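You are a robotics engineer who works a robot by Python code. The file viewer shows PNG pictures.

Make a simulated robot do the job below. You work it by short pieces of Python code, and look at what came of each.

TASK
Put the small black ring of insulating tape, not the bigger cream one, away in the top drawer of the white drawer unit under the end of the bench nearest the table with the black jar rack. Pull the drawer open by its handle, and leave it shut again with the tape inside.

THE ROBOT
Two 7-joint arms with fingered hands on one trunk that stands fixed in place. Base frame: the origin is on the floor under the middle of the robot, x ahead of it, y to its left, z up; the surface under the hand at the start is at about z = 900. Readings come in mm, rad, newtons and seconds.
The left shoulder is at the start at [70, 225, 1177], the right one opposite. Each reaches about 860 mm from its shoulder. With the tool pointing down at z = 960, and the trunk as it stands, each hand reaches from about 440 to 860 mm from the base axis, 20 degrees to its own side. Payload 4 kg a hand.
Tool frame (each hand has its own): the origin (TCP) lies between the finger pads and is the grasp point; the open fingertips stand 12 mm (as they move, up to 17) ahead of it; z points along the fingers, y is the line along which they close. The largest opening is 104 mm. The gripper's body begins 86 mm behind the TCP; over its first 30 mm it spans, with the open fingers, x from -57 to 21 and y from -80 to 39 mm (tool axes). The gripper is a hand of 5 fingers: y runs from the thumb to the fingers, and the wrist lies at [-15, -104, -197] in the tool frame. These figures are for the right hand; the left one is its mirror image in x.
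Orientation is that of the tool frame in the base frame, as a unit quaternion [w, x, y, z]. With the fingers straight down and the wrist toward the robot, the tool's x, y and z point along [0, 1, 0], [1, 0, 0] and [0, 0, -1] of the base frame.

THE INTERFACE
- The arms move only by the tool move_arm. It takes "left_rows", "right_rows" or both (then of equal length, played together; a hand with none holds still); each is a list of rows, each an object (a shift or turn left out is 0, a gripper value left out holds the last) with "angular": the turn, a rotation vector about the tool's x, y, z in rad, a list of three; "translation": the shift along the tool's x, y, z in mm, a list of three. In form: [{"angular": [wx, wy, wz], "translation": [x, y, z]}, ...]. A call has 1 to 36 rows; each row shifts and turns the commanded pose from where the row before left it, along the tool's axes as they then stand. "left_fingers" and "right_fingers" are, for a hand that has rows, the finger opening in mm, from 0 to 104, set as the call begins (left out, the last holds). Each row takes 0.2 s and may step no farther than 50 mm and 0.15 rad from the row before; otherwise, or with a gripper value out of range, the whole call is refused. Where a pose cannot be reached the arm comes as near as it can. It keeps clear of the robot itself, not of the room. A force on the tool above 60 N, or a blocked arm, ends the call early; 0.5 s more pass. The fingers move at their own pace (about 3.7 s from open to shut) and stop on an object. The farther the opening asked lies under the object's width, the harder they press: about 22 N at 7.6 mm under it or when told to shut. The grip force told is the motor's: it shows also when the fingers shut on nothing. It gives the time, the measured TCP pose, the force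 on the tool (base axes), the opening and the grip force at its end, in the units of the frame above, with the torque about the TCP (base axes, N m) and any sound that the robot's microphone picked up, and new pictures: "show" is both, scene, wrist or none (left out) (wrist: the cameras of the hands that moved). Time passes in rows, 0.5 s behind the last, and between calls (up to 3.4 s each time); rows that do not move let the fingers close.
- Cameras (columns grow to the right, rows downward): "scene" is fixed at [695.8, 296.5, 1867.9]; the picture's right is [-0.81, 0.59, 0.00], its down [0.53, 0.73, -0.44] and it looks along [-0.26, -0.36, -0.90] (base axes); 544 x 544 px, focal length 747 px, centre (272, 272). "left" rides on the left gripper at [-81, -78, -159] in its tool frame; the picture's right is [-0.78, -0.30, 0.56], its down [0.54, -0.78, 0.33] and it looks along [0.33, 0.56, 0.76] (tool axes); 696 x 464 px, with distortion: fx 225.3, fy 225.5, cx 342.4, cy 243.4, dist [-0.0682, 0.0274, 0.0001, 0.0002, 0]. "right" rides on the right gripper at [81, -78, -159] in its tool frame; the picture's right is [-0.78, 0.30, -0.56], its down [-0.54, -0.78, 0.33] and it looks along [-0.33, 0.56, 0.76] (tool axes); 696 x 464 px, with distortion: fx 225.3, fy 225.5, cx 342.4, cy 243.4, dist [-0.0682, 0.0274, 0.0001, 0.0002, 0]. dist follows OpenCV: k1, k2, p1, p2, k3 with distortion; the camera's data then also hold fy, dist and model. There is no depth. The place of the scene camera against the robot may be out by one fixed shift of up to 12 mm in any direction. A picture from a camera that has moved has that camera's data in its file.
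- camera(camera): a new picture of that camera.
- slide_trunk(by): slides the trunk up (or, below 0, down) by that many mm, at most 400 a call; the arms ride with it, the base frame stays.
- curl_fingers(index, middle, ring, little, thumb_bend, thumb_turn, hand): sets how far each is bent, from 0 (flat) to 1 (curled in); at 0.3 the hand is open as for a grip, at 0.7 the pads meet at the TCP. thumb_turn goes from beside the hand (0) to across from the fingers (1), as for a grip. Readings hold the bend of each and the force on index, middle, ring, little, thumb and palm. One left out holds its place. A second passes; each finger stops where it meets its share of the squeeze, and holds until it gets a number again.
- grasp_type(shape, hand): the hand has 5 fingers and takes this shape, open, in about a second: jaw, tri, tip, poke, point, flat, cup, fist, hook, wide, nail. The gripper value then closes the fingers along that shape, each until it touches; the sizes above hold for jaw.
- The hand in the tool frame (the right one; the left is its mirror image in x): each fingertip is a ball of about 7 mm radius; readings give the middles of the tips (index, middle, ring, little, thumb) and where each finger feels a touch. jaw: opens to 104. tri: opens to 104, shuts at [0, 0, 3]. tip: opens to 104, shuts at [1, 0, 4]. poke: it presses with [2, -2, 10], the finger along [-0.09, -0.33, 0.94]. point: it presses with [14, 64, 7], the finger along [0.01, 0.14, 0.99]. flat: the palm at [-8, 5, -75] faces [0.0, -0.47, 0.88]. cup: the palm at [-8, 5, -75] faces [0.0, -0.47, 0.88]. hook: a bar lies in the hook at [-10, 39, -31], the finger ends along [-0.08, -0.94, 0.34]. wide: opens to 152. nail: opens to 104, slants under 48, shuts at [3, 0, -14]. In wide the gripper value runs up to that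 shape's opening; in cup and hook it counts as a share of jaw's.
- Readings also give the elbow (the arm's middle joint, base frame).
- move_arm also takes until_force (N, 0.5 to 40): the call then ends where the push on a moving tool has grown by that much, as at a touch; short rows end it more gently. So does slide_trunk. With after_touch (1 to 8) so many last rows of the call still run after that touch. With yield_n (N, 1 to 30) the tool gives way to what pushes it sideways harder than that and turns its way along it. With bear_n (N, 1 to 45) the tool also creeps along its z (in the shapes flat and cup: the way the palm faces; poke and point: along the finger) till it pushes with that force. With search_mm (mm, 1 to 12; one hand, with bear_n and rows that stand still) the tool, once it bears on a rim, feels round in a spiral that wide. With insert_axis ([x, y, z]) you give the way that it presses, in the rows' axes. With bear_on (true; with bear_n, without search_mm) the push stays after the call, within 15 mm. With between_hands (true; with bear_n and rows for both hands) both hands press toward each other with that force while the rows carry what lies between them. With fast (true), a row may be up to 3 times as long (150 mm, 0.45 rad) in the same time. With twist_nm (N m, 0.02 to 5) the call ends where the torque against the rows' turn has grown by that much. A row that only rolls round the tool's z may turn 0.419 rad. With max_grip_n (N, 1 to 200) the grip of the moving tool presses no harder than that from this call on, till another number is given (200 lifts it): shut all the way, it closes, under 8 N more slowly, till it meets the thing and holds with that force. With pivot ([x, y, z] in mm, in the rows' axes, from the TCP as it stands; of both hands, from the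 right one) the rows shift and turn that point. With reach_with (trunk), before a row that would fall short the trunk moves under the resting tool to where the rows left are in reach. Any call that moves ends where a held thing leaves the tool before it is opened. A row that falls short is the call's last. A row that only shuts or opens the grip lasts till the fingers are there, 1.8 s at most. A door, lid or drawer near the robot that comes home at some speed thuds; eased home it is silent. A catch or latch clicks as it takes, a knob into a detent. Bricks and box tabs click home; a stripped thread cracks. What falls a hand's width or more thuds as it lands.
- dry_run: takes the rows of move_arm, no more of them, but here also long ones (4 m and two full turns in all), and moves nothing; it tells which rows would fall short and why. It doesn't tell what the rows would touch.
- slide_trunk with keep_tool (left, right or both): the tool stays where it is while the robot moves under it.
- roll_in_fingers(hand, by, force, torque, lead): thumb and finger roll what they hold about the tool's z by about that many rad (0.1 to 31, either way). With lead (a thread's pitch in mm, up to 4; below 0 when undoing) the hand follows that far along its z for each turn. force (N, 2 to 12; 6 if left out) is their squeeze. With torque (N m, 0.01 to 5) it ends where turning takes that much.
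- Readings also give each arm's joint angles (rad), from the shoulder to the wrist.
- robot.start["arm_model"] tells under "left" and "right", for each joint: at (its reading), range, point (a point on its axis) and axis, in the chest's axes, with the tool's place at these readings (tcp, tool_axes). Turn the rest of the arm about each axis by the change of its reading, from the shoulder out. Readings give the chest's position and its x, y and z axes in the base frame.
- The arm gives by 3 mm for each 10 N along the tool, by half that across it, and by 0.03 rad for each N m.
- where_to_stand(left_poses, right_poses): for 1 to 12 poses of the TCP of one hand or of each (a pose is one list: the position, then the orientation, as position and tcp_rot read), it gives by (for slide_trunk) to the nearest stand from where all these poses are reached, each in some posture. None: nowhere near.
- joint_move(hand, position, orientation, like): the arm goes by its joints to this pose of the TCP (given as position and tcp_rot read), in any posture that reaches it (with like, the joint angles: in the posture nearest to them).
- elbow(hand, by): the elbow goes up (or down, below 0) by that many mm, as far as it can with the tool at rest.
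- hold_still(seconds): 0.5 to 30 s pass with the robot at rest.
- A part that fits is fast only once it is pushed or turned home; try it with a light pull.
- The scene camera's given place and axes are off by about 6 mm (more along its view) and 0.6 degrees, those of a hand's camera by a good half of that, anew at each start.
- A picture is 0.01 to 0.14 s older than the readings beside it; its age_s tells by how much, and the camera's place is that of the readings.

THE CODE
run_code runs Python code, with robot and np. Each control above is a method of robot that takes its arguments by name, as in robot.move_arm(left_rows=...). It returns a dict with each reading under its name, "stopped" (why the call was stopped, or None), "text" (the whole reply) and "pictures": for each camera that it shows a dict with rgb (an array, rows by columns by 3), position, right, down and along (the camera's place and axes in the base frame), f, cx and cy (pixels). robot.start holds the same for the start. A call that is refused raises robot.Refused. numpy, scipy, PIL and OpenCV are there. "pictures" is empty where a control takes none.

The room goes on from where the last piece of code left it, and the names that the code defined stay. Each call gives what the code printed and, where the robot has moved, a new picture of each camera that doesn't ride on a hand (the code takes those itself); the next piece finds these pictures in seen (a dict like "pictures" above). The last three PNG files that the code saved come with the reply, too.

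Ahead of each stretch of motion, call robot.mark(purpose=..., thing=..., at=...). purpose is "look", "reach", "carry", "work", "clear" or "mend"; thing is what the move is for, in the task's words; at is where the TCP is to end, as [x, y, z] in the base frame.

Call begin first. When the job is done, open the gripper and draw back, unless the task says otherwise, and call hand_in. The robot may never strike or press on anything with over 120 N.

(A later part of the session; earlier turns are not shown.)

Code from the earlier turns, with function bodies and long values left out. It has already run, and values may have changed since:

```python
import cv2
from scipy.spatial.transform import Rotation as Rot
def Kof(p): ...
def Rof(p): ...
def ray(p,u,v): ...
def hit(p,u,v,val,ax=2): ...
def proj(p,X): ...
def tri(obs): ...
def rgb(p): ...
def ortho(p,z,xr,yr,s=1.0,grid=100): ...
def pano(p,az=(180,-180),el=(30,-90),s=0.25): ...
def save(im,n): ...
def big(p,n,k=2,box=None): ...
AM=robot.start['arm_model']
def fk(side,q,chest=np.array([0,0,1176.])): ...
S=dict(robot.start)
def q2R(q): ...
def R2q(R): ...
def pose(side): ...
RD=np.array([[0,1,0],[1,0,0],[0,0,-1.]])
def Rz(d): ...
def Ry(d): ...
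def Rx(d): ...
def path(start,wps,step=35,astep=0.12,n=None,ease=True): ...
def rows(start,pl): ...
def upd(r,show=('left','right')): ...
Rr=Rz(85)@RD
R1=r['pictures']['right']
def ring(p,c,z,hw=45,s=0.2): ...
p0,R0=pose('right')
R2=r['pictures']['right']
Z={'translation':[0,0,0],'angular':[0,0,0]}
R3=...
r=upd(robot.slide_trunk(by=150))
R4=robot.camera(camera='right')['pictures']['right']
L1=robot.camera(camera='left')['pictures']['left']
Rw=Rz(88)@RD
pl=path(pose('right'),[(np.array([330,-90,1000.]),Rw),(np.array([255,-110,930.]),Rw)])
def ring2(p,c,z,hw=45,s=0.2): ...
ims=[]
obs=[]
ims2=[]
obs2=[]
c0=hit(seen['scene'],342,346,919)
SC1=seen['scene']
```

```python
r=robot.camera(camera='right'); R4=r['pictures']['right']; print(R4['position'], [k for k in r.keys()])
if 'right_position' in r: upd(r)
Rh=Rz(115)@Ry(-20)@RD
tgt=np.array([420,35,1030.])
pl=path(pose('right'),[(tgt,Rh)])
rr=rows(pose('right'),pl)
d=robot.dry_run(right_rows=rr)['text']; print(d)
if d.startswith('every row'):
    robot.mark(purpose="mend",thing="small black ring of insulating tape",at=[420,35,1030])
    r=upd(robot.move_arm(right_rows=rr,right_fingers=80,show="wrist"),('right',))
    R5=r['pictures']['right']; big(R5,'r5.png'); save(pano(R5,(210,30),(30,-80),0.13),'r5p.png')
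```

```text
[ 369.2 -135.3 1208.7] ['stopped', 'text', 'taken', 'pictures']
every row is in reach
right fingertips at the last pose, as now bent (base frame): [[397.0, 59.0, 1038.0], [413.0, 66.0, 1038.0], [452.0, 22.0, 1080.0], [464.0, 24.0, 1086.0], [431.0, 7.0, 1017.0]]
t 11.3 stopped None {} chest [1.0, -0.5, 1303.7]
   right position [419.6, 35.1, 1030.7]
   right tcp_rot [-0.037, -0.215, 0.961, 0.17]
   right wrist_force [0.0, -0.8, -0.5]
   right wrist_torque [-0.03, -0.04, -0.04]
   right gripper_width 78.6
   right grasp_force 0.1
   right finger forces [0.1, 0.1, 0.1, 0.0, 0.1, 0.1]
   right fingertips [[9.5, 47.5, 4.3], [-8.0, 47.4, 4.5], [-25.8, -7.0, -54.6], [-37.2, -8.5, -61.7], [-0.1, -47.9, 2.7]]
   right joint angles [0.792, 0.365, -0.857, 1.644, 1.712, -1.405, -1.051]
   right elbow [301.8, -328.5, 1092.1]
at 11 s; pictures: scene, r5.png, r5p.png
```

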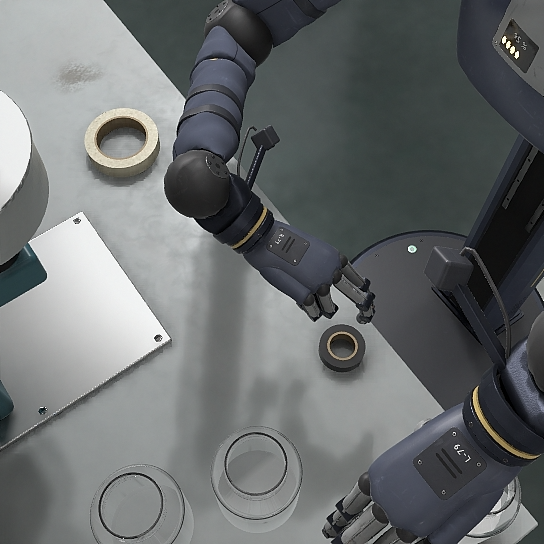

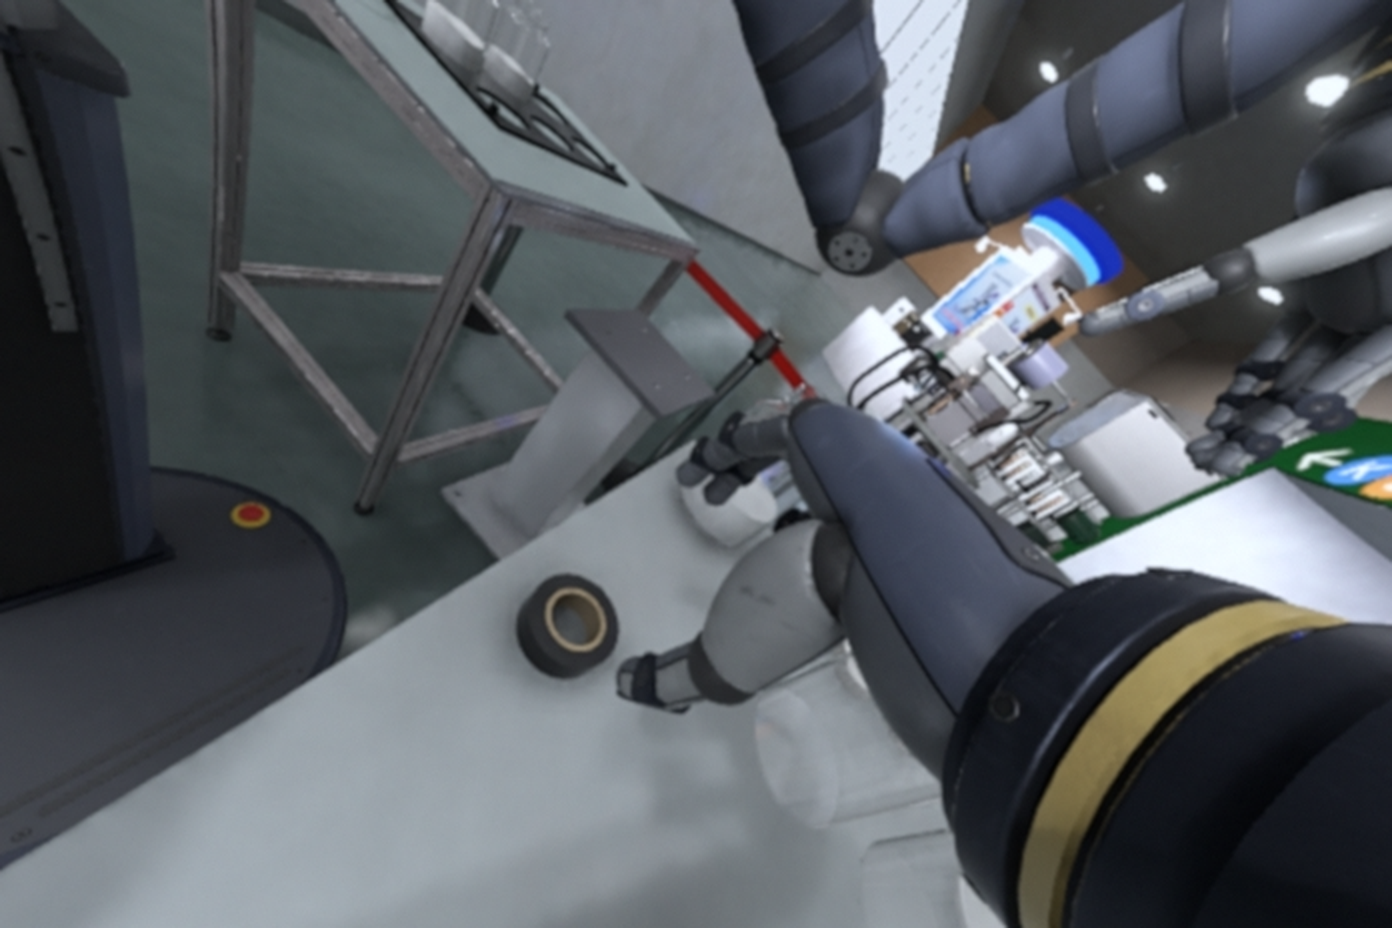

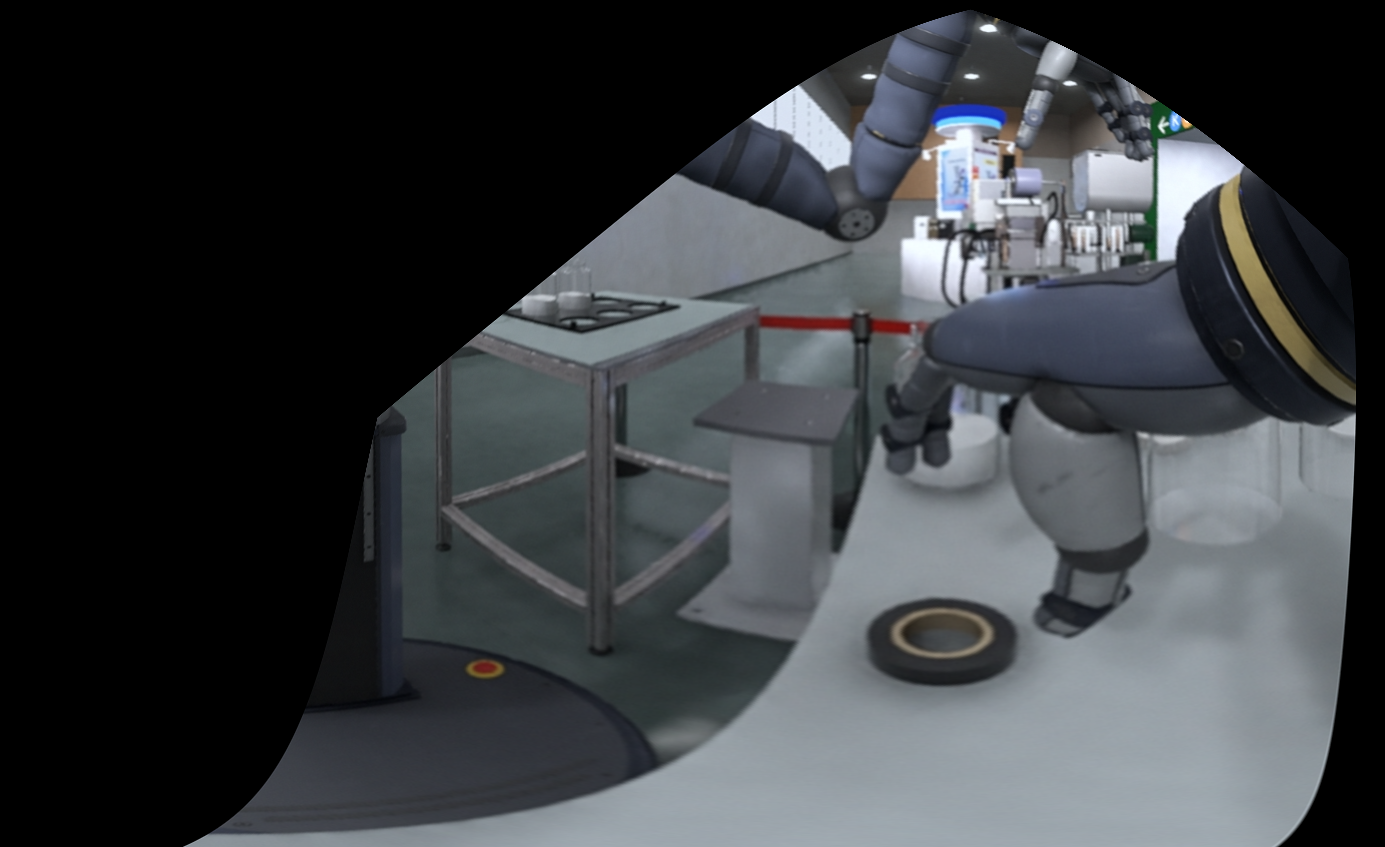

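```python
print('leg foot',hit(R5,182,255,0),'table corner',hit(R5,247,90,900), 'rack corner',hit(R5,250,64,910))
print('pedestal',tri([(R5,329,207),(R4,287,73),(R1,294,58)]))
im,c,rad=ring2(R5,(409,65),917); print(c,rad)
def simik(side,q0,pl,cz):
    q=np.array(q0,float); lo,hi=np.array(AM[side]['range']).T; out=[]
    ch=np.array([0,0,cz])
    for p,R in pl:
        for it in range(30):
            pp,RR,pts=fk(side,q,ch)
            e=np.r_[(p-pp)/300,Rot.from_matrix(R@RR.T).as_rotvec()]
            if np.linalg.norm(e)<1e-4: break
            J=np.zeros((6,7))
            for i in range(7):
                dq=q.copy();dq[i]+=1e-4;p2,R2_,_=fk(side,dq,ch)
                J[:,i]=np.r_[(p2-pp)/300,Rot.from_matrix(R2_@RR.T).as_rotvec()]/1e-4
            q=np.clip(q+J.T@np.linalg.solve(J@J.T+1e-4*np.eye(6),e),lo,hi)
        out.append((q.copy(),pts[3],pts[5],np.linalg.norm(e)))
    return out
Rl=Ry(-45)@RD
wl=[(np.array([430,400,1180.]),Ry(-8)@RD),(np.array([290,440,1050.]),Rz(-8)@Ry(-20)@RD),(np.array([235,350,910.]),Rz(-5)@Ry(-36)@RD),(np.array([235,250,840.]),Rl)]
pl=path(pose('left'),wl,step=40)
for (p,R),o in zip(pl,simik('left',S['left_joint angles'],pl,S['chest position'][2])): print(np.round(p),np.round(o[0],2),np.round(o[1]),np.round(o[2]),round(o[3],3))
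print(robot.dry_run(left_rows=rows(pose('left'),pl))['text'])
```

```text
leg foot [-141.37030167  494.67773663    0.        ] table corner [-145.48975483  469.30752657  900.        ] rack corner [-321.49693333  623.07145608  910.        ]
pedestal (array([230.45320195, 683.66462223, 729.75927118]), [1.3222124598911262, 1.1705823275006246, 0.43800706373038467])
[408.04240397  66.9288982 ] 19.000299385362222
[ 539.  283. 1231.] [ 1.    0.68 -0.3   1.96  0.82 -1.99  0.52] [ 298.  429. 1179.] [ 432.  298. 1426.] 0.0
[ 516.  317. 1223.] [ 0.87  0.79 -0.18  2.05  0.88 -1.95  0.49] [ 263.  456. 1168.] [ 403.  332. 1416.] 0.0
[ 492.  348. 1213.] [ 0.71  0.88 -0.02  2.12  0.94 -1.89  0.45] [ 223.  479. 1157.] [ 374.  363. 1403.] 0.0
[ 467.  374. 1201.] [ 0.5   0.94  0.17  2.19  1.   -1.82  0.41] [ 180.  493. 1145.] [ 344.  389. 1387.] 0.0
[ 442.  393. 1187.] [ 0.28  0.93  0.39  2.25  1.02 -1.78  0.34] [ 141.  495. 1126.] [ 314.  408. 1370.] 0.0
[ 416.  406. 1171.] [ 0.1   0.85  0.6   2.32  1.04 -1.76  0.24] [ 108.  481. 1098.] [ 282.  423. 1349.] 0.0
[ 387.  418. 1150.] [-0.05  0.72  0.8   2.37  1.07 -1.73  0.08] [  72.  454. 1065.] [ 246.  439. 1322.] 0.0
[ 356.  427. 1125.] [-0.17  0.57  0.96  2.41  1.11 -1.69 -0.1 ] [  34.  416. 1037.] [ 209.  453. 1291.] 0.0
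[ 327.  435. 1097.] [-0.27  0.41  1.08  2.41  1.18 -1.63 -0.29] [-1.000e+00  3.730e+02  1.017e+03] [ 174.  465. 1257.] 0.0
[ 302.  439. 1068.] [-0.35  0.27  1.16  2.39  1.25 -1.58 -0.49] [ -29.  331. 1007.] [ 144.  474. 1222.] 0.0
[ 284.  439. 1040.] [-0.39  0.14  1.21  2.36  1.31 -1.52 -0.67] [ -48.  290. 1002.] [ 119.  477. 1186.] 0.0
[ 267.  428. 1009.] [-0.43 -0.02  1.23  2.33  1.35 -1.45 -0.86] [ -61.  237. 1000.] [  93.  465. 1145.] 0.0
[252. 408. 977.] [-0.45 -0.19  1.23  2.3   1.41 -1.39 -1.06] [ -68.  182. 1006.] [  70.  444. 1102.] 0.0
[241. 383. 946.] [-0.47 -0.34  1.22  2.25  1.47 -1.35 -1.27] [ -68.  133. 1018.] [  51.  417. 1059.] 0.0
[235. 357. 917.] [-0.58 -0.4   1.1   2.18  1.58 -1.22 -1.46] [ -92.  112. 1039.] [  40.  393. 1020.] 0.018
[235. 331. 892.] [-0.74 -0.4   0.88  2.11  1.74 -1.01 -1.66] [-130.  110. 1067.] [ 33. 361. 984.] 0.008
[235. 301. 870.] [-0.84 -0.4   0.7   2.04  1.92 -0.88 -1.9 ] [-149.  108. 1086.] [ 28. 325. 951.] 0.002
[235. 268. 849.] [-0.89 -0.4   0.55  1.95  2.11 -0.81 -2.17] [-158.  106. 1096.] [ 24. 286. 920.] 0.001
[235. 250. 840.] [-0.9  -0.4   0.48  1.91  2.21 -0.8  -2.31] [-160.  105. 1099.] [ 22. 265. 906.] 0.001
every row is in reach
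left fingertips at the last pose, as now bent (base frame): [[277.0, 244.0, 879.0], [279.0, 261.0, 879.0], [276.0, 278.0, 883.0], [261.0, 293.0, 894.0], [194.0, 250.0, 797.0]]
at 11 s; pictures: scene
```

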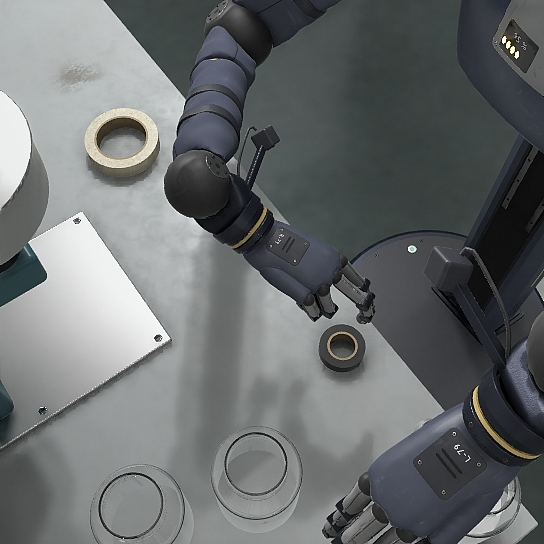

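```python
np.set_printoptions(suppress=True,linewidth=200)
st=(np.array(robot.start['right_position']),q2R(robot.start['right_tcp_rot']))
print(simik('right',robot.start['right_joint angles'],path(st,[(np.array([458,-66,990.]),Rr)]),1176)[-1])
opts={
'A':[(np.array([420,260,1150.]),Rz(-15)@Ry(-12)@RD),(np.array([300,255,1050.]),Rz(-30)@Ry(-24)@RD),(np.array([250,245,930.]),Rz(-20)@Ry(-36)@RD),(np.array([240,235,840.]),Rz(-5)@Rl)],
'B':[(np.array([420,300,1150.]),Ry(-12)@RD),(np.array([305,330,1060.]),Rz(-10)@Ry(-24)@RD),(np.array([255,290,930.]),Rz(-10)@Ry(-36)@RD),(np.array([240,235,840.]),Rz(-5)@Rl)],
'C':[(np.array([440,210,1110.]),Rz(-15)@Ry(-12)@RD),(np.array([310,190,1000.]),Rz(-25)@Ry(-24)@RD),(np.array([255,200,910.]),Rz(-18)@Ry(-36)@RD),(np.array([240,220,840.]),Rz(-5)@Rl)],
}
for k,w in opts.items():
    pl=path(pose('left'),w,step=40); print(k,len(pl))
    for (p,R),o in list(zip(pl,simik('left',S['left_joint angles'],pl,S['chest position'][2])))[1::2]: print(np.round(p),np.round(o[0],2),np.round(o[1]),np.round(o[2]),round(o[3],3))
    pl2=pl+[(np.array([365,170,810.]),Rl)]+[(np.array([x,170,810.]),Rl) for x in (315,265,215,165,115)]
    print(robot.dry_run(left_rows=rows(pose('left'),pl2))['text'])
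```

```text
(array([ 0.93123903,  0.52976826, -0.69340562,  1.92912069,  1.42456483, -1.5940608 , -0.37638587]), array([ 312.69808088, -380.70858188, 1014.67942975]), array([ 463.8188715 , -171.26682857, 1187.22622465]), np.float64(3.737113399183593e-07))
A 15
[ 500.  263. 1203.] [ 0.81  0.73 -0.22  2.18  0.87 -1.93  0.54] [ 265.  441. 1147.] [ 382.  291. 1392.] 0.0
[ 435.  261. 1161.] [ 0.39  0.82  0.06  2.47  0.93 -1.72  0.48] [ 172.  468. 1104.] [ 304.  307. 1336.] 0.0
[ 371.  258. 1115.] [-0.22  0.69  0.47  2.51  0.99 -1.44  0.19] [  34.  443. 1058.] [ 258.  360. 1256.] 0.227
[ 311.  256. 1065.] [-0.7   0.36  0.69  2.51  1.2  -1.14 -0.4 ] [-113.  353. 1060.] [ 176.  387. 1168.] 0.287
[ 272.  251. 1000.] [-0.94  0.05  0.59  2.51  1.39 -0.88 -1.  ] [-187.  254. 1098.] [ 108.  352. 1108.] 0.082
[249. 245. 926.] [-1.   -0.15  0.48  2.3   1.73 -0.78 -1.62] [-197.  184. 1113.] [  64.  325. 1022.] 0.0
[240. 237. 857.] [-0.9  -0.39  0.5   2.    2.01 -0.86 -2.11] [-162.  109. 1099.] [ 33. 281. 929.] 0.0
left hand would fall short: row 5, 6, 7, 8, 9, 10, 11, 12, 13, 14, 15, 16, 17, 18, 19, 20, 21 (row 5: joint 4 at its end (1 is at the shoulder); short by 27.0 mm and 0.052 rad; another posture of the arm reaches the last pose; with reach_with the robot looks for a place from which the rows are in reach)
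left fingertips at the last pose, as now bent (base frame): [[157.0, 164.0, 849.0], [158.0, 181.0, 849.0], [156.0, 198.0, 853.0], [141.0, 213.0, 864.0], [73.0, 170.0, 768.0]]
B 15
[ 500.  279. 1203.] [ 0.81  0.75 -0.22  2.19  0.82 -1.95  0.6 ] [ 260.  446. 1149.] [ 380.  293. 1391.] 0.0
[ 435.  296. 1160.] [ 0.34  0.87  0.09  2.49  0.82 -1.78  0.63] [ 160.  479. 1112.] [ 296.  311. 1335.] 0.0
[ 368.  315. 1116.] [-0.35  0.67  0.63  2.51  0.84 -1.45  0.32] [  -0.  439. 1062.] [ 239.  382. 1252.] 0.267
[ 309.  330. 1066.] [-0.78  0.27  0.86  2.51  1.11 -1.04 -0.28] [-141.  326. 1071.] [ 141.  408. 1172.] 0.266
[275. 317. 998.] [-0.97  0.01  0.7   2.51  1.36 -0.73 -0.89] [-193.  241. 1104.] [  91.  366. 1115.] 0.014
[254. 287. 924.] [-1.   -0.16  0.53  2.28  1.78 -0.67 -1.6 ] [-196.  182. 1112.] [  58.  336. 1020.] 0.0
[242. 247. 856.] [-0.9  -0.39  0.52  1.99  2.03 -0.84 -2.11] [-161.  110. 1097.] [ 33. 284. 928.] 0.0
left hand would fall short: row 5, 6, 7, 8, 9, 10, 11, 12, 13, 14, 15, 16, 17, 18, 19, 20, 21 (row 5: joint 4 at its end (1 is at the shoulder); short by 35.0 mm and 0.052 rad; another posture of the arm reaches the last pose; with reach_with the robot looks for a place from which the rows are in reach)
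left fingertips at the last pose, as now bent (base frame): [[157.0, 164.0, 850.0], [158.0, 181.0, 850.0], [156.0, 198.0, 853.0], [141.0, 213.0, 865.0], [73.0, 170.0, 768.0]]
C 15
[ 516.  242. 1190.] [ 0.83  0.67 -0.3   2.15  0.79 -1.91  0.57] [ 276.  426. 1142.] [ 400.  268. 1380.] 0.0
[ 466.  218. 1136.] [ 0.51  0.74 -0.23  2.4   0.74 -1.71  0.57] [ 208.  444. 1099.] [ 337.  261. 1313.] 0.0
[ 411.  203. 1085.] [ 0.06  0.81 -0.12  2.51  0.6  -1.41  0.52] [ 104.  463. 1077.] [ 291.  274. 1237.] 0.136
[ 348.  193. 1037.] [-0.58  0.8   0.06  2.51  0.37 -0.96  0.42] [ -39.  463. 1102.] [ 223.  300. 1140.] 0.373
[296. 191. 982.] [-0.99  0.64  0.05  2.51  0.15 -0.43  0.26] [-139.  424. 1143.] [ 134.  289. 1085.] 0.186
[256. 199. 914.] [-1.12  0.41 -0.01  2.32 -0.    0.1   0.18] [-194.  355. 1154.] [  72.  276. 1014.] 0.0
[241. 215. 854.] [-1.06  0.15 -0.    2.   -0.04  0.46  0.1 ] [-204.  275. 1126.] [ 34. 258. 927.] 0.0
left hand would fall short: row 6, 7, 8, 9, 10, 11, 12, 13, 14, 15, 16, 17, 18, 19, 20, 21 (row 6: joint 4 at its end (1 is at the shoulder); short by 39.0 mm and 0.07 rad; another posture of the arm reaches the last pose; with reach_with the robot looks for a place from which the rows are in reach)
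left fingertips at the last pose, as now bent (base frame): [[156.0, 164.0, 850.0], [158.0, 181.0, 850.0], [156.0, 198.0, 853.0], [140.0, 213.0, 865.0], [73.0, 170.0, 768.0]]
at 11 s; pictures: scene
```

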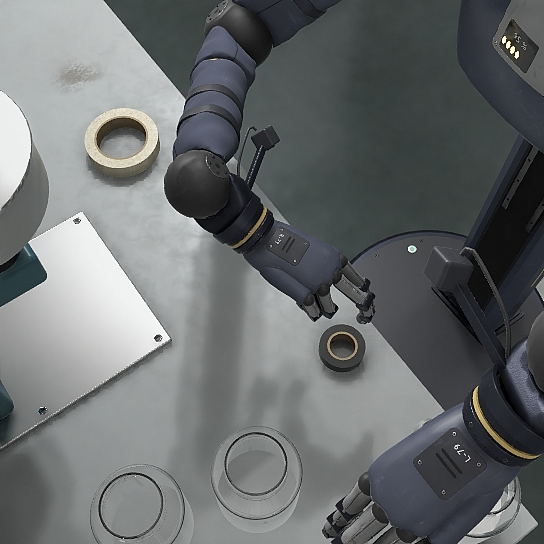

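```python
print('jar3 mouth',tri([(L1,430,417),(R1,400,40),(R4,375,70)]), hit(L1,430,415,1055))
opts={
'C':[(np.array([440,215,1120.]),Rz(-8)@Ry(-12)@RD),(np.array([315,200,1010.]),Rz(-12)@Ry(-24)@RD),(np.array([258,205,915.]),Rz(-10)@Ry(-36)@RD),(np.array([240,215,840.]),Rz(-8)@Rl)],
'A':[(np.array([420,245,1150.]),Rz(-4)@Ry(-10)@RD),(np.array([305,235,1050.]),Rz(-8)@Ry(-20)@RD),(np.array([252,228,930.]),Rz(-8)@Ry(-34)@RD),(np.array([240,225,840.]),Rz(-8)@Rl)],
}
for cz in (1390,1430):
  for k,w in opts.items():
    pl=path(pose('left'),w,step=40); print(k,cz,len(pl))
    q0=simik('left',S['left_joint angles'],[pose('left')],cz)[0][0]
    pl2=pl+[(np.array([365,170,810.]),Rl)]+[(np.array([x,170,810.]),Rl) for x in (315,265,215,165,115)]
    for (p,R),o in list(zip(pl2,simik('left',q0,pl2,cz)))[1::2]: print(np.round(p),np.round(o[0],2),np.round(o[1]),np.round(o[2]),'cam',np.round(p+R@[-81,-78,-159]),round(o[3],3))
```

```text
jar3 mouth (array([ 419.06837867,  306.25425652, 1053.44620805]), [1.8357740134478133, 3.229744737477896, 4.621389000292857]) [ 422.87250427  303.79239068 1055.        ]
C 1390 15
[ 515.  244. 1194.] [ 0.59  0.72 -0.33  2.19  0.65 -1.71  0.6 ] [ 226.  437. 1190.] [ 397.  265. 1384.] cam [ 422.  167. 1348.] 0.0
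[ 465.  221. 1144.] [ 0.28  0.78 -0.32  2.39  0.49 -1.51  0.66] [ 153.  452. 1165.] [ 332.  252. 1321.] cam [ 353.  153. 1288.] 0.0
[ 411.  210. 1095.] [-0.12  0.83 -0.3   2.51  0.21 -1.22  0.71] [  63.  465. 1163.] [ 264.  249. 1258.] cam [ 283.  148. 1228.] 0.008
[ 352.  202. 1047.] [-0.55  0.8  -0.27  2.51 -0.18 -0.88  0.8 ] [ -36.  459. 1182.] [ 194.  250. 1190.] cam [ 211.  146. 1170.] 0.043
[302. 200. 994.] [-0.88  0.59 -0.19  2.39 -0.6  -0.44  0.92] [-131.  406. 1199.] [ 128.  251. 1124.] cam [ 149.  149. 1102.] 0.0
[263. 204. 929.] [-0.99  0.02  0.08  2.08 -0.97  0.27  0.96] [-194.  233. 1192.] [  72.  254. 1033.] cam [  97.  152. 1016.] 0.0
[243. 212. 859.] [-0.82 -0.23  0.33  1.67 -0.82  0.78  0.65] [-154.  158. 1156.] [ 37. 258. 932.] cam [ 67. 156. 922.] 0.0
[365. 170. 810.] [-0.45 -0.38  0.39  1.36 -0.8   0.7   0.43] [ -47.  111. 1103.] [152. 185. 876.] cam [197.  89. 867.] 0.0
[265. 170. 810.] [-0.65 -0.4   0.41  1.39 -0.74  0.88  0.39] [-100.  103. 1134.] [ 52. 185. 876.] cam [ 97.  89. 867.] 0.0
[165. 170. 810.] [-0.8  -0.4   0.44  1.32 -0.67  1.09  0.33] [-137.  105. 1162.] [-48. 185. 876.] cam [ -3.  89. 867.] 0.0
A 1390 15
[ 501.  257. 1205.] [ 0.58  0.75 -0.29  2.23  0.69 -1.75  0.62] [ 220.  446. 1196.] [ 385.  275. 1395.] cam [ 411.  178. 1359.] 0.0
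[ 439.  247. 1163.] [ 0.21  0.85 -0.19  2.48  0.57 -1.58  0.69] [ 136.  470. 1178.] [ 307.  270. 1343.] cam [ 333.  172. 1309.] 0.0
[ 377.  241. 1118.] [-0.33  0.9  -0.04  2.51  0.3  -1.27  0.74] [  21.  482. 1188.] [ 255.  290. 1259.] cam [ 257.  171. 1255.] 0.241
[ 319.  236. 1068.] [-0.85  0.77  0.03  2.51 -0.09 -0.84  0.74] [ -96.  455. 1220.] [ 167.  292. 1185.] cam [ 186.  172. 1194.] 0.271
[ 279.  232. 1006.] [-1.05  0.48 -0.01  2.44 -0.45 -0.34  0.76] [-175.  376. 1227.] [ 104.  272. 1139.] cam [ 131.  171. 1116.] 0.0
[253. 228. 934.] [-1.04  0.11  0.09  2.1  -0.64  0.22  0.72] [-202.  261. 1206.] [  61.  270. 1040.] cam [  90.  169. 1023.] 0.0
[241. 226. 859.] [-0.86 -0.1   0.23  1.67 -0.6   0.7   0.53] [-166.  198. 1160.] [ 35. 270. 933.] cam [ 66. 168. 923.] 0.0
[365. 170. 810.] [-0.47 -0.3   0.27  1.36 -0.61  0.64  0.32] [ -58.  134. 1099.] [152. 185. 876.] cam [197.  89. 867.] 0.0
[265. 170. 810.] [-0.68 -0.32  0.29  1.4  -0.58  0.82  0.29] [-113.  126. 1133.] [ 52. 185. 876.] cam [ 97.  89. 867.] 0.0
[165. 170. 810.] [-0.83 -0.33  0.33  1.32 -0.53  1.05  0.25] [-149.  126. 1163.] [-48. 185. 876.] cam [ -3.  89. 867.] 0.0
C 1430 15
[ 515.  244. 1194.] [ 0.48  0.73 -0.35  2.18  0.58 -1.6   0.6 ] [ 203.  439. 1216.] [ 397.  265. 1384.] cam [ 422.  167. 1348.] 0.0
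[ 465.  221. 1144.] [ 0.17  0.78 -0.35  2.35  0.4  -1.38  0.66] [ 129.  452. 1197.] [ 332.  252. 1321.] cam [ 353.  153. 1288.] 0.0
[ 411.  210. 1095.] [-0.19  0.81 -0.34  2.43  0.11 -1.1   0.73] [  44.  460. 1199.] [ 263.  248. 1258.] cam [ 283.  148. 1228.] 0.0
[ 352.  202. 1047.] [-0.57  0.75 -0.31  2.42 -0.27 -0.76  0.82] [ -47.  446. 1214.] [ 192.  248. 1196.] cam [ 211.  146. 1170.] 0.0
[302. 200. 994.] [-0.85  0.51 -0.2   2.25 -0.67 -0.32  0.94] [-135.  382. 1224.] [ 128.  251. 1124.] cam [ 149.  149. 1102.] 0.0
[263. 204. 929.] [-0.91 -0.06  0.14  1.93 -0.97  0.39  0.9 ] [-178.  207. 1212.] [  72.  254. 1033.] cam [  97.  152. 1016.] 0.0
[243. 212. 859.] [-0.72 -0.22  0.37  1.48 -0.79  0.86  0.58] [-131.  160. 1175.] [ 37. 258. 932.] cam [ 67. 156. 922.] 0.0
[365. 170. 810.] [-0.34 -0.34  0.45  1.13 -0.74  0.81  0.33] [ -18.  123. 1128.] [152. 185. 876.] cam [197.  89. 867.] 0.0
[265. 170. 810.] [-0.53 -0.36  0.47  1.17 -0.71  0.97  0.31] [ -72.  117. 1152.] [ 52. 185. 876.] cam [ 97.  89. 867.] 0.0
[165. 170. 810.] [-0.66 -0.35  0.51  1.09 -0.67  1.18  0.27] [-109.  120. 1173.] [-48. 185. 876.] cam [ -3.  89. 867.] 0.0
A 1430 15
[ 501.  257. 1205.] [ 0.46  0.76 -0.3   2.22  0.62 -1.64  0.62] [ 195.  449. 1222.] [ 385.  275. 1395.] cam [ 411.  178. 1359.] 0.0
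[ 439.  247. 1163.] [ 0.09  0.85 -0.22  2.44  0.47 -1.44  0.7 ] [ 109.  471. 1213.] [ 307.  270. 1343.] cam [ 333.  172. 1309.] 0.0
[ 377.  241. 1118.] [-0.39  0.89 -0.13  2.51  0.16 -1.13  0.77] [   8.  479. 1227.] [ 240.  277. 1274.] cam [ 257.  171. 1255.] 0.095
[ 319.  236. 1068.] [-0.81  0.76 -0.09  2.51 -0.22 -0.75  0.82] [ -91.  452. 1251.] [ 162.  274. 1218.] cam [ 186.  172. 1194.] 0.03
[ 279.  232. 1006.] [-1.    0.44 -0.05  2.31 -0.59 -0.26  0.87] [-170.  366. 1251.] [ 104.  272. 1139.] cam [ 131.  171. 1116.] 0.0
[253. 228. 934.] [-0.95  0.01  0.14  1.95 -0.78  0.34  0.79] [-188.  231. 1223.] [  61.  270. 1040.] cam [  90.  169. 1023.] 0.0
[241. 226. 859.] [-0.74 -0.15  0.32  1.48 -0.69  0.82  0.54] [-138.  182. 1176.] [ 35. 270. 933.] cam [ 66. 168. 923.] 0.0
[365. 170. 810.] [-0.36 -0.31  0.39  1.13 -0.66  0.78  0.28] [ -23.  132. 1127.] [152. 185. 876.] cam [197.  89. 867.] 0.0
[265. 170. 810.] [-0.55 -0.33  0.4   1.17 -0.63  0.95  0.27] [ -78.  127. 1152.] [ 52. 185. 876.] cam [ 97.  89. 867.] 0.0
[165. 170. 810.] [-0.68 -0.32  0.44  1.09 -0.59  1.16  0.23] [-116.  129. 1174.] [-48. 185. 876.] cam [ -3.  89. 867.] 0.0
at 11 s; pictures: none, as the robot has not moved
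```

```python
robot.mark(purpose="reach",thing="handle of the top drawer",at=[240,205,845])
r=upd(robot.slide_trunk(by=125,keep_tool="both"),())
print(S['left_position'],S['right_position'],S['left_elbow'],S['right_elbow'])
w=[(np.array([440,205,1120.]),Rz(-8)@Ry(-12)@RD),(np.array([312,185,1010.]),Rz(-14)@Ry(-24)@RD),(np.array([256,192,918.]),Rz(-12)@Ry(-36)@RD),(np.array([240,205,845.]),Rz(-8)@Rl)]
pl=path(pose('left'),w,step=36); rr=rows(pose('left'),pl)
d=robot.dry_run(left_rows=rr)['text']; print(d)
if r['stopped'] is None and d.startswith('every row'):
    r=upd(robot.move_arm(left_rows=rr,show="wrist"),('left',))
    L2=r['pictures']['left']; big(L2,'l2.png'); save(pano(L2,(90,-90),(45,-65),0.13),'l2p.png')
```

```text
t 13.7 stopped None {} chest [0.2, 1.1, 1425.0]
[550.8, 264.3, 1231.9] [419.8, 34.8, 1030.3] [250.6, 427.7, 1237.8] [275.1, -315.8, 1180.7]
every row is in reach
left fingertips at the last pose, as now bent (base frame): [[281.0, 193.0, 885.0], [285.0, 210.0, 885.0], [285.0, 227.0, 888.0], [272.0, 244.0, 900.0], [199.0, 211.0, 803.0]]
t 17.3 stopped None {} chest [0.7, -0.1, 1429.5]
   left position [238.4, 205.5, 844.4]
   left tcp_rot [0.291, 0.696, 0.606, 0.252]
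   left wrist_force [-0.3, -0.2, 0.0]
   left wrist_torque [-0.01, -0.03, 0.01]
   left gripper_width 103.7
   left grasp_force 0.1
   left finger forces [0.0, 0.1, 0.0, 0.0, 0.0, 0.0]
   left fingertips [[-5.7, 57.8, 2.1], [10.2, 59.4, 4.2], [28.2, 60.1, 0.4], [43.2, 56.8, -18.4], [0.1, -59.8, 2.3]]
   left joint angles [-0.728, -0.066, 0.164, 1.368, -0.419, 0.852, 0.307]
   left elbow [-133.6, 207.8, 1172.7]
at 17 s; pictures: scene, l2.png, l2p.png
```

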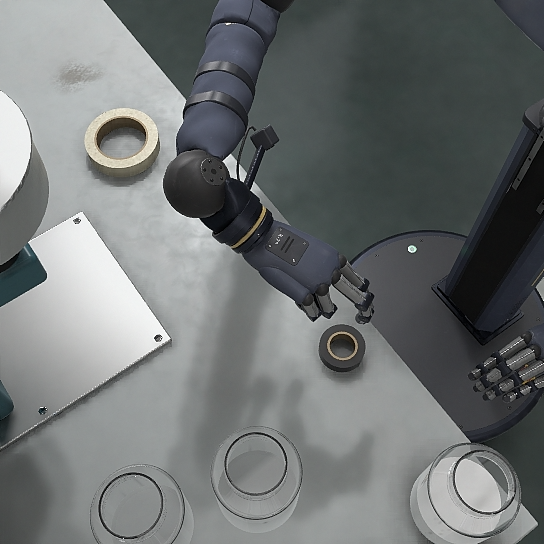

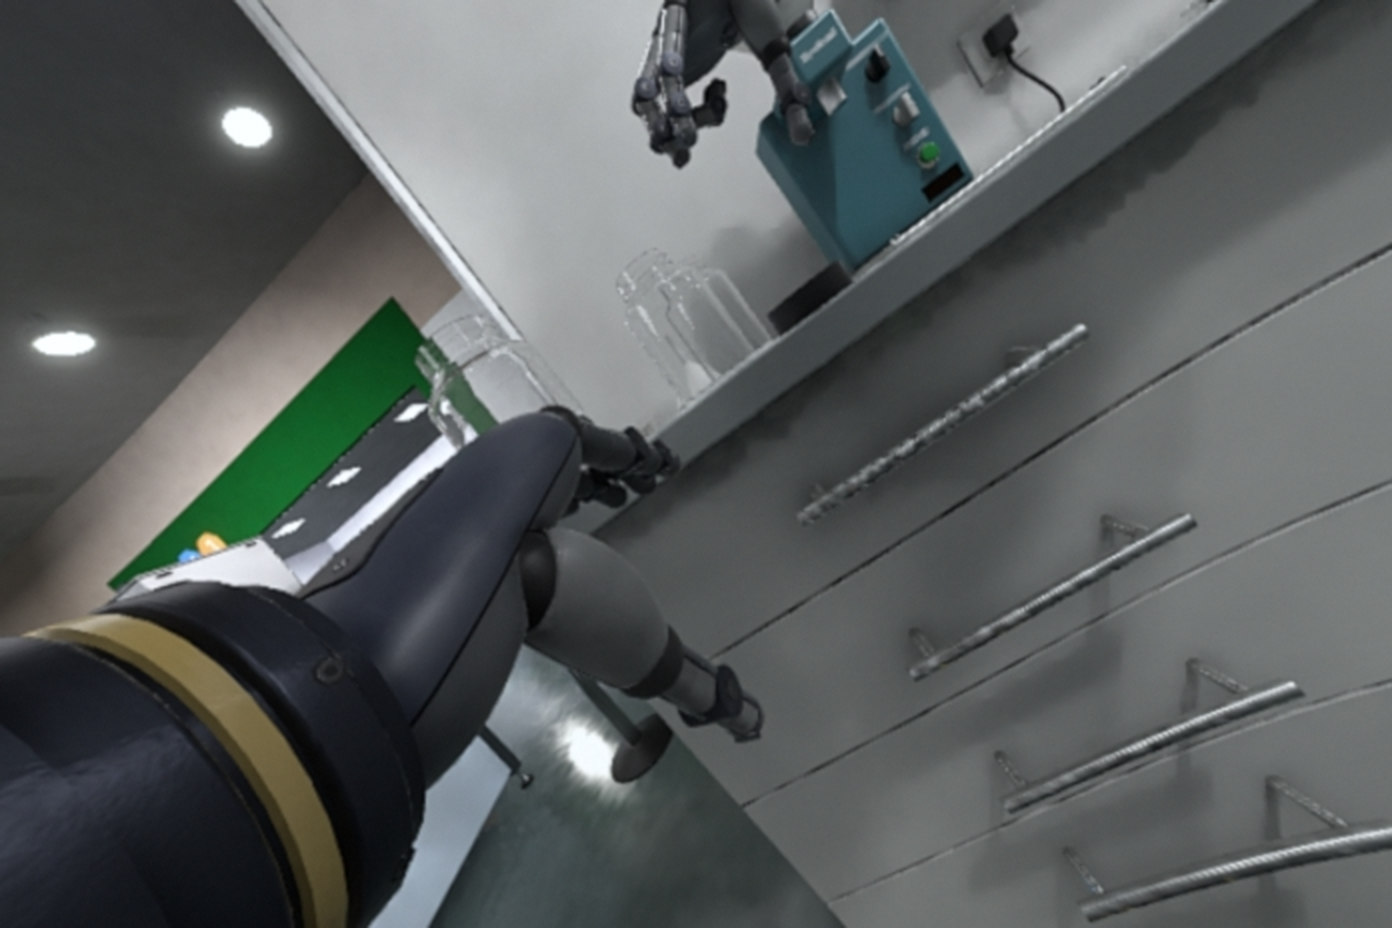

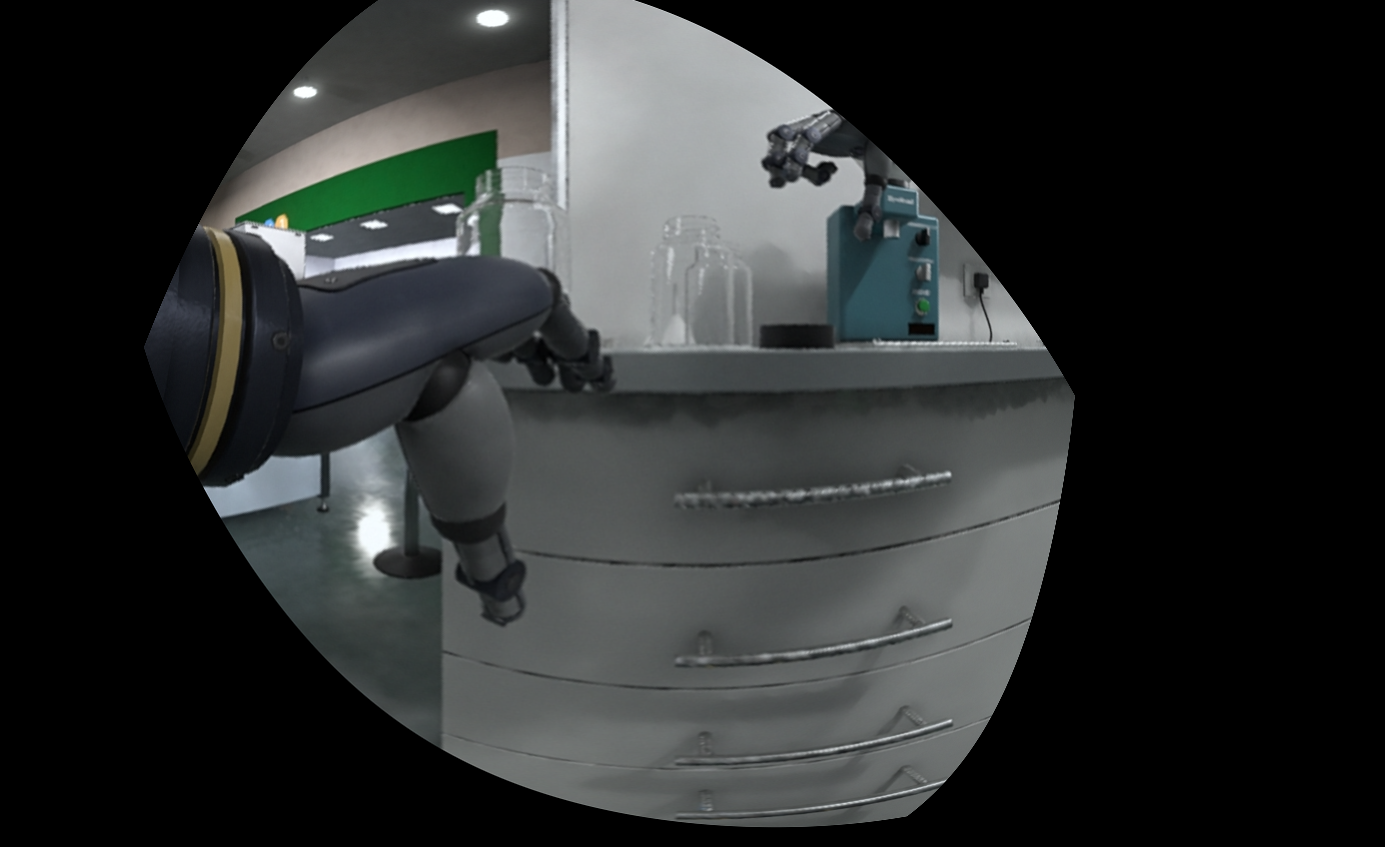

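```python
def orthox(p,x,yr,zr,s=0.6,grid=50):
    zs=np.arange(zr[1],zr[0],-s); ys=np.arange(yr[1],yr[0],-s)
    Zz,Y=np.meshgrid(zs,ys,indexing='ij')
    uv=proj(p,np.stack([np.full_like(Y,x,dtype=float),Y,Zz],-1)).astype(np.float32)
    im=cv2.remap(rgb(p),uv[...,0],uv[...,1],cv2.INTER_CUBIC)
    if grid:
        for z in range(int(np.ceil(zr[0]/grid)*grid),int(zr[1]),grid):
            r=int((zr[1]-z)/s); cv2.line(im,(0,r),(25,r),(255,255,0),1); cv2.putText(im,f"z{z}",(2,r-2),0,0.45,(255,0,0),1)
        for y in range(int(np.ceil(yr[0]/grid)*grid),int(yr[1]),grid):
            c=int((yr[1]-y)/s); cv2.line(im,(c,0),(c,25),(255,255,0),1); cv2.putText(im,f"y{y}",(c+2,12),0,0.45,(255,0,0),1)
    return im
L2=robot.camera(camera='left')['pictures']['left']; print(L2['position'])
save(orthox(L2,385,(-350,400),(450,1000)),'c1.png')
big(L2,'c2.png',6,(380,140,610,350))
for x in (335,350,365):
    print('bar',x,[np.round(hit(L2,u/2,v/2,x,0),1).tolist() for u,v in [(800,518),(1085,330),(913,673),(1193,519),(1007,804),(1299,688),(1085,911)]])
for x in (370,385,400):
    print('front',x,[np.round(hit(L2,u/2,v/2,x,0),1).tolist() for u,v in [(815,492),(1015,354),(916,635),(1110,523),(1003,758),(1195,666),(1070,853),(1276,783)]])
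    print('  gaps',[np.round(hit(L2,u/2,v/2,x,0),1).tolist() for u,v in [(720,652),(1390,247),(741,806),(1390,481),(825,903),(1390,680)]])
print('edge',[np.round(hit(L2,u/2,v/2,350,0),1).tolist() for u,v in [(700,398),(720,437),(1060,113),(1100,160),(840,263),(852,280)]])
```

```text
[ 61.7 148.2 900.7]
bar 335 [[335.0, 158.1, 801.7], [335.0, -32.6, 800.1], [335.0, 156.7, 663.8], [335.0, -34.0, 662.2], [335.0, 156.3, 526.8], [335.0, -34.5, 523.4], [335.0, 156.4, 408.3]]
bar 350 [[350.0, 158.6, 796.3], [350.0, -42.5, 794.6], [350.0, 157.2, 650.8], [350.0, -44.0, 649.2], [350.0, 156.7, 506.2], [350.0, -44.5, 502.7], [350.0, 156.9, 381.3]]
bar 365 [[365.0, 159.2, 790.9], [365.0, -52.4, 789.1], [365.0, 157.7, 637.8], [365.0, -54.0, 636.1], [365.0, 157.2, 485.7], [365.0, -54.6, 482.0], [365.0, 157.3, 354.3]]
front 370 [[370.0, 140.5, 798.8], [370.0, -13.9, 800.0], [370.0, 139.7, 661.2], [370.0, -12.8, 660.1], [370.0, 138.5, 522.6], [370.0, -12.7, 523.6], [370.0, 138.7, 406.8], [370.0, -13.7, 405.3]]
  gaps [[370.0, 269.1, 733.7], [370.0, -190.8, 733.1], [370.0, 344.3, 597.9], [370.0, -150.0, 597.2], [370.0, 345.3, 461.4], [370.0, -99.6, 460.4]]
front 385 [[385.0, 140.1, 793.8], [385.0, -21.8, 795.1], [385.0, 139.3, 649.6], [385.0, -20.6, 648.4], [385.0, 138.0, 504.2], [385.0, -20.5, 505.3], [385.0, 138.3, 382.8], [385.0, -21.6, 381.2]]
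  gaps [[385.0, 274.9, 725.6], [385.0, -207.3, 724.9], [385.0, 353.8, 583.2], [385.0, -164.5, 582.4], [385.0, 354.9, 440.1], [385.0, -111.6, 439.0]]
front 400 [[400.0, 139.8, 788.8], [400.0, -29.7, 790.2], [400.0, 138.8, 637.9], [400.0, -28.5, 636.7], [400.0, 137.6, 485.8], [400.0, -28.4, 486.9], [400.0, 137.8, 358.8], [400.0, -29.5, 357.1]]
  gaps [[400.0, 280.8, 717.4], [400.0, -223.8, 716.7], [400.0, 363.3, 568.5], [400.0, -179.0, 567.6], [400.0, 364.5, 418.7], [400.0, -123.7, 417.6]]
edge [[350.0, 165.3, 898.4], [350.0, 169.7, 871.0], [350.0, -81.1, 904.3], [350.0, -87.3, 871.0], [350.0, 52.5, 912.2], [350.0, 52.1, 900.1]]
at 17 s; pictures: c1.png, c2.png
```

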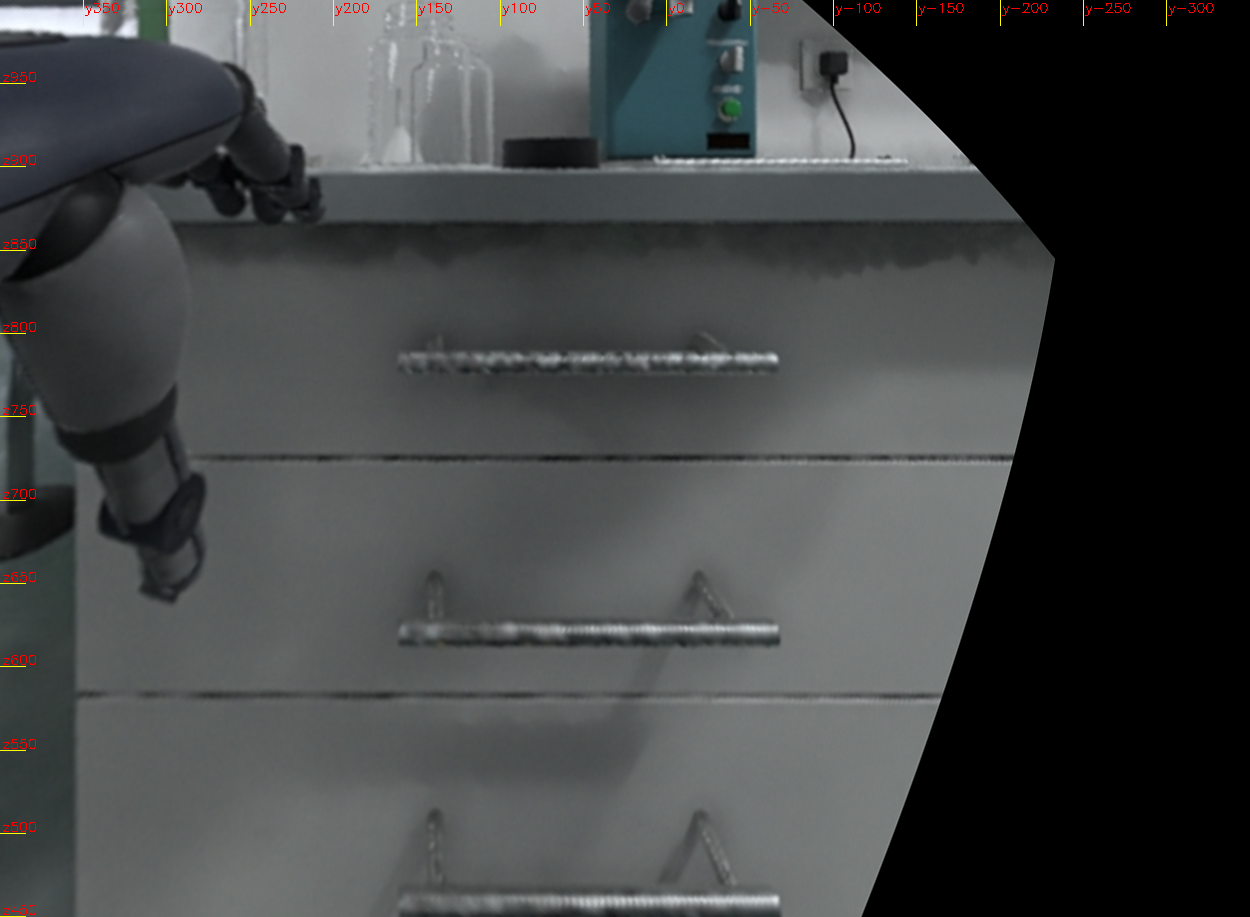

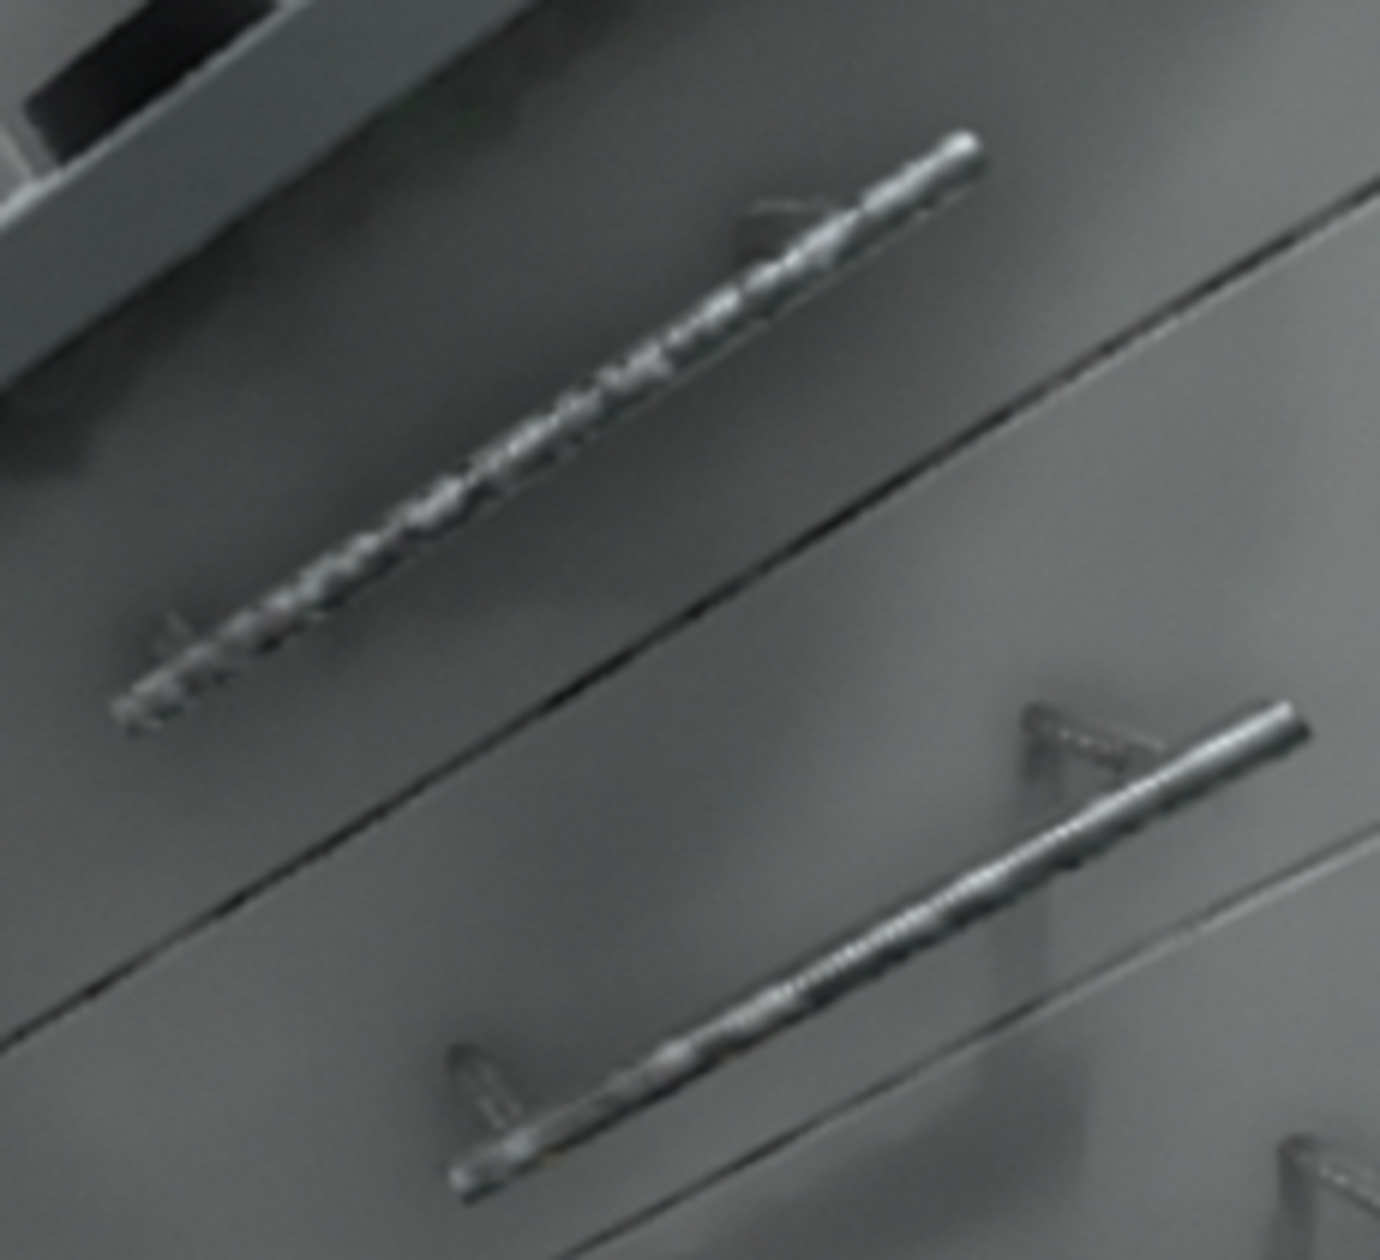

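```python
R6=robot.camera(camera='right')['pictures']['right']
def toolview(p,side_pose,x,yr=(-90,100),zr=(-130,30),s=0.3):
    p0,R0=side_pose
    ys=np.arange(yr[1],yr[0],-s); zs=np.arange(zr[0],zr[1],s)
    Y,Zz=np.meshgrid(ys,zs,indexing='ij')
    W=np.stack([np.full_like(Y,x),Y,Zz],-1)@R0.T+p0
    uv=proj(p,W).astype(np.float32); im=cv2.remap(rgb(p),uv[...,0],uv[...,1],cv2.INTER_CUBIC)
    im=(255*(im/255.)**0.6).astype(np.uint8)
    for y in range(-80,100,20):
        for z in range(-120,30,20):
            cv2.circle(im,(int((z-zr[0])/s),int((yr[1]-y)/s)),2,(255,0,0) if (y==0 or z==0) else (255,255,0),-1)
    return im
pr=pose('right'); plf=pose('left')
def campose(p,side):
    # tool pose from a hand camera's data
    Rc=Rof(R6 if side=='right' else L2); pc=(R6 if side=='right' else L2)['position']; p0,R0=pr if side=='right' else plf
    Rt=Rof(p)@Rc.T@R0
    return p['position']+Rof(p)@Rc.T@(p0-pc),Rt
save(np.hstack([toolview(L2,pr,11),toolview(R6,pr,11),toolview(R4,campose(R4,'right'),11)]),'c1.png')
save(np.hstack([toolview(L2,pr,0),toolview(R4,campose(R4,'right'),0),toolview(R1,(np.array(robot.start['left_position']),RD),-8)]),'c2.png')
big(R6,'r6.png')
```

```text
at 17 s; pictures: c1.png, c2.png, r6.png
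```

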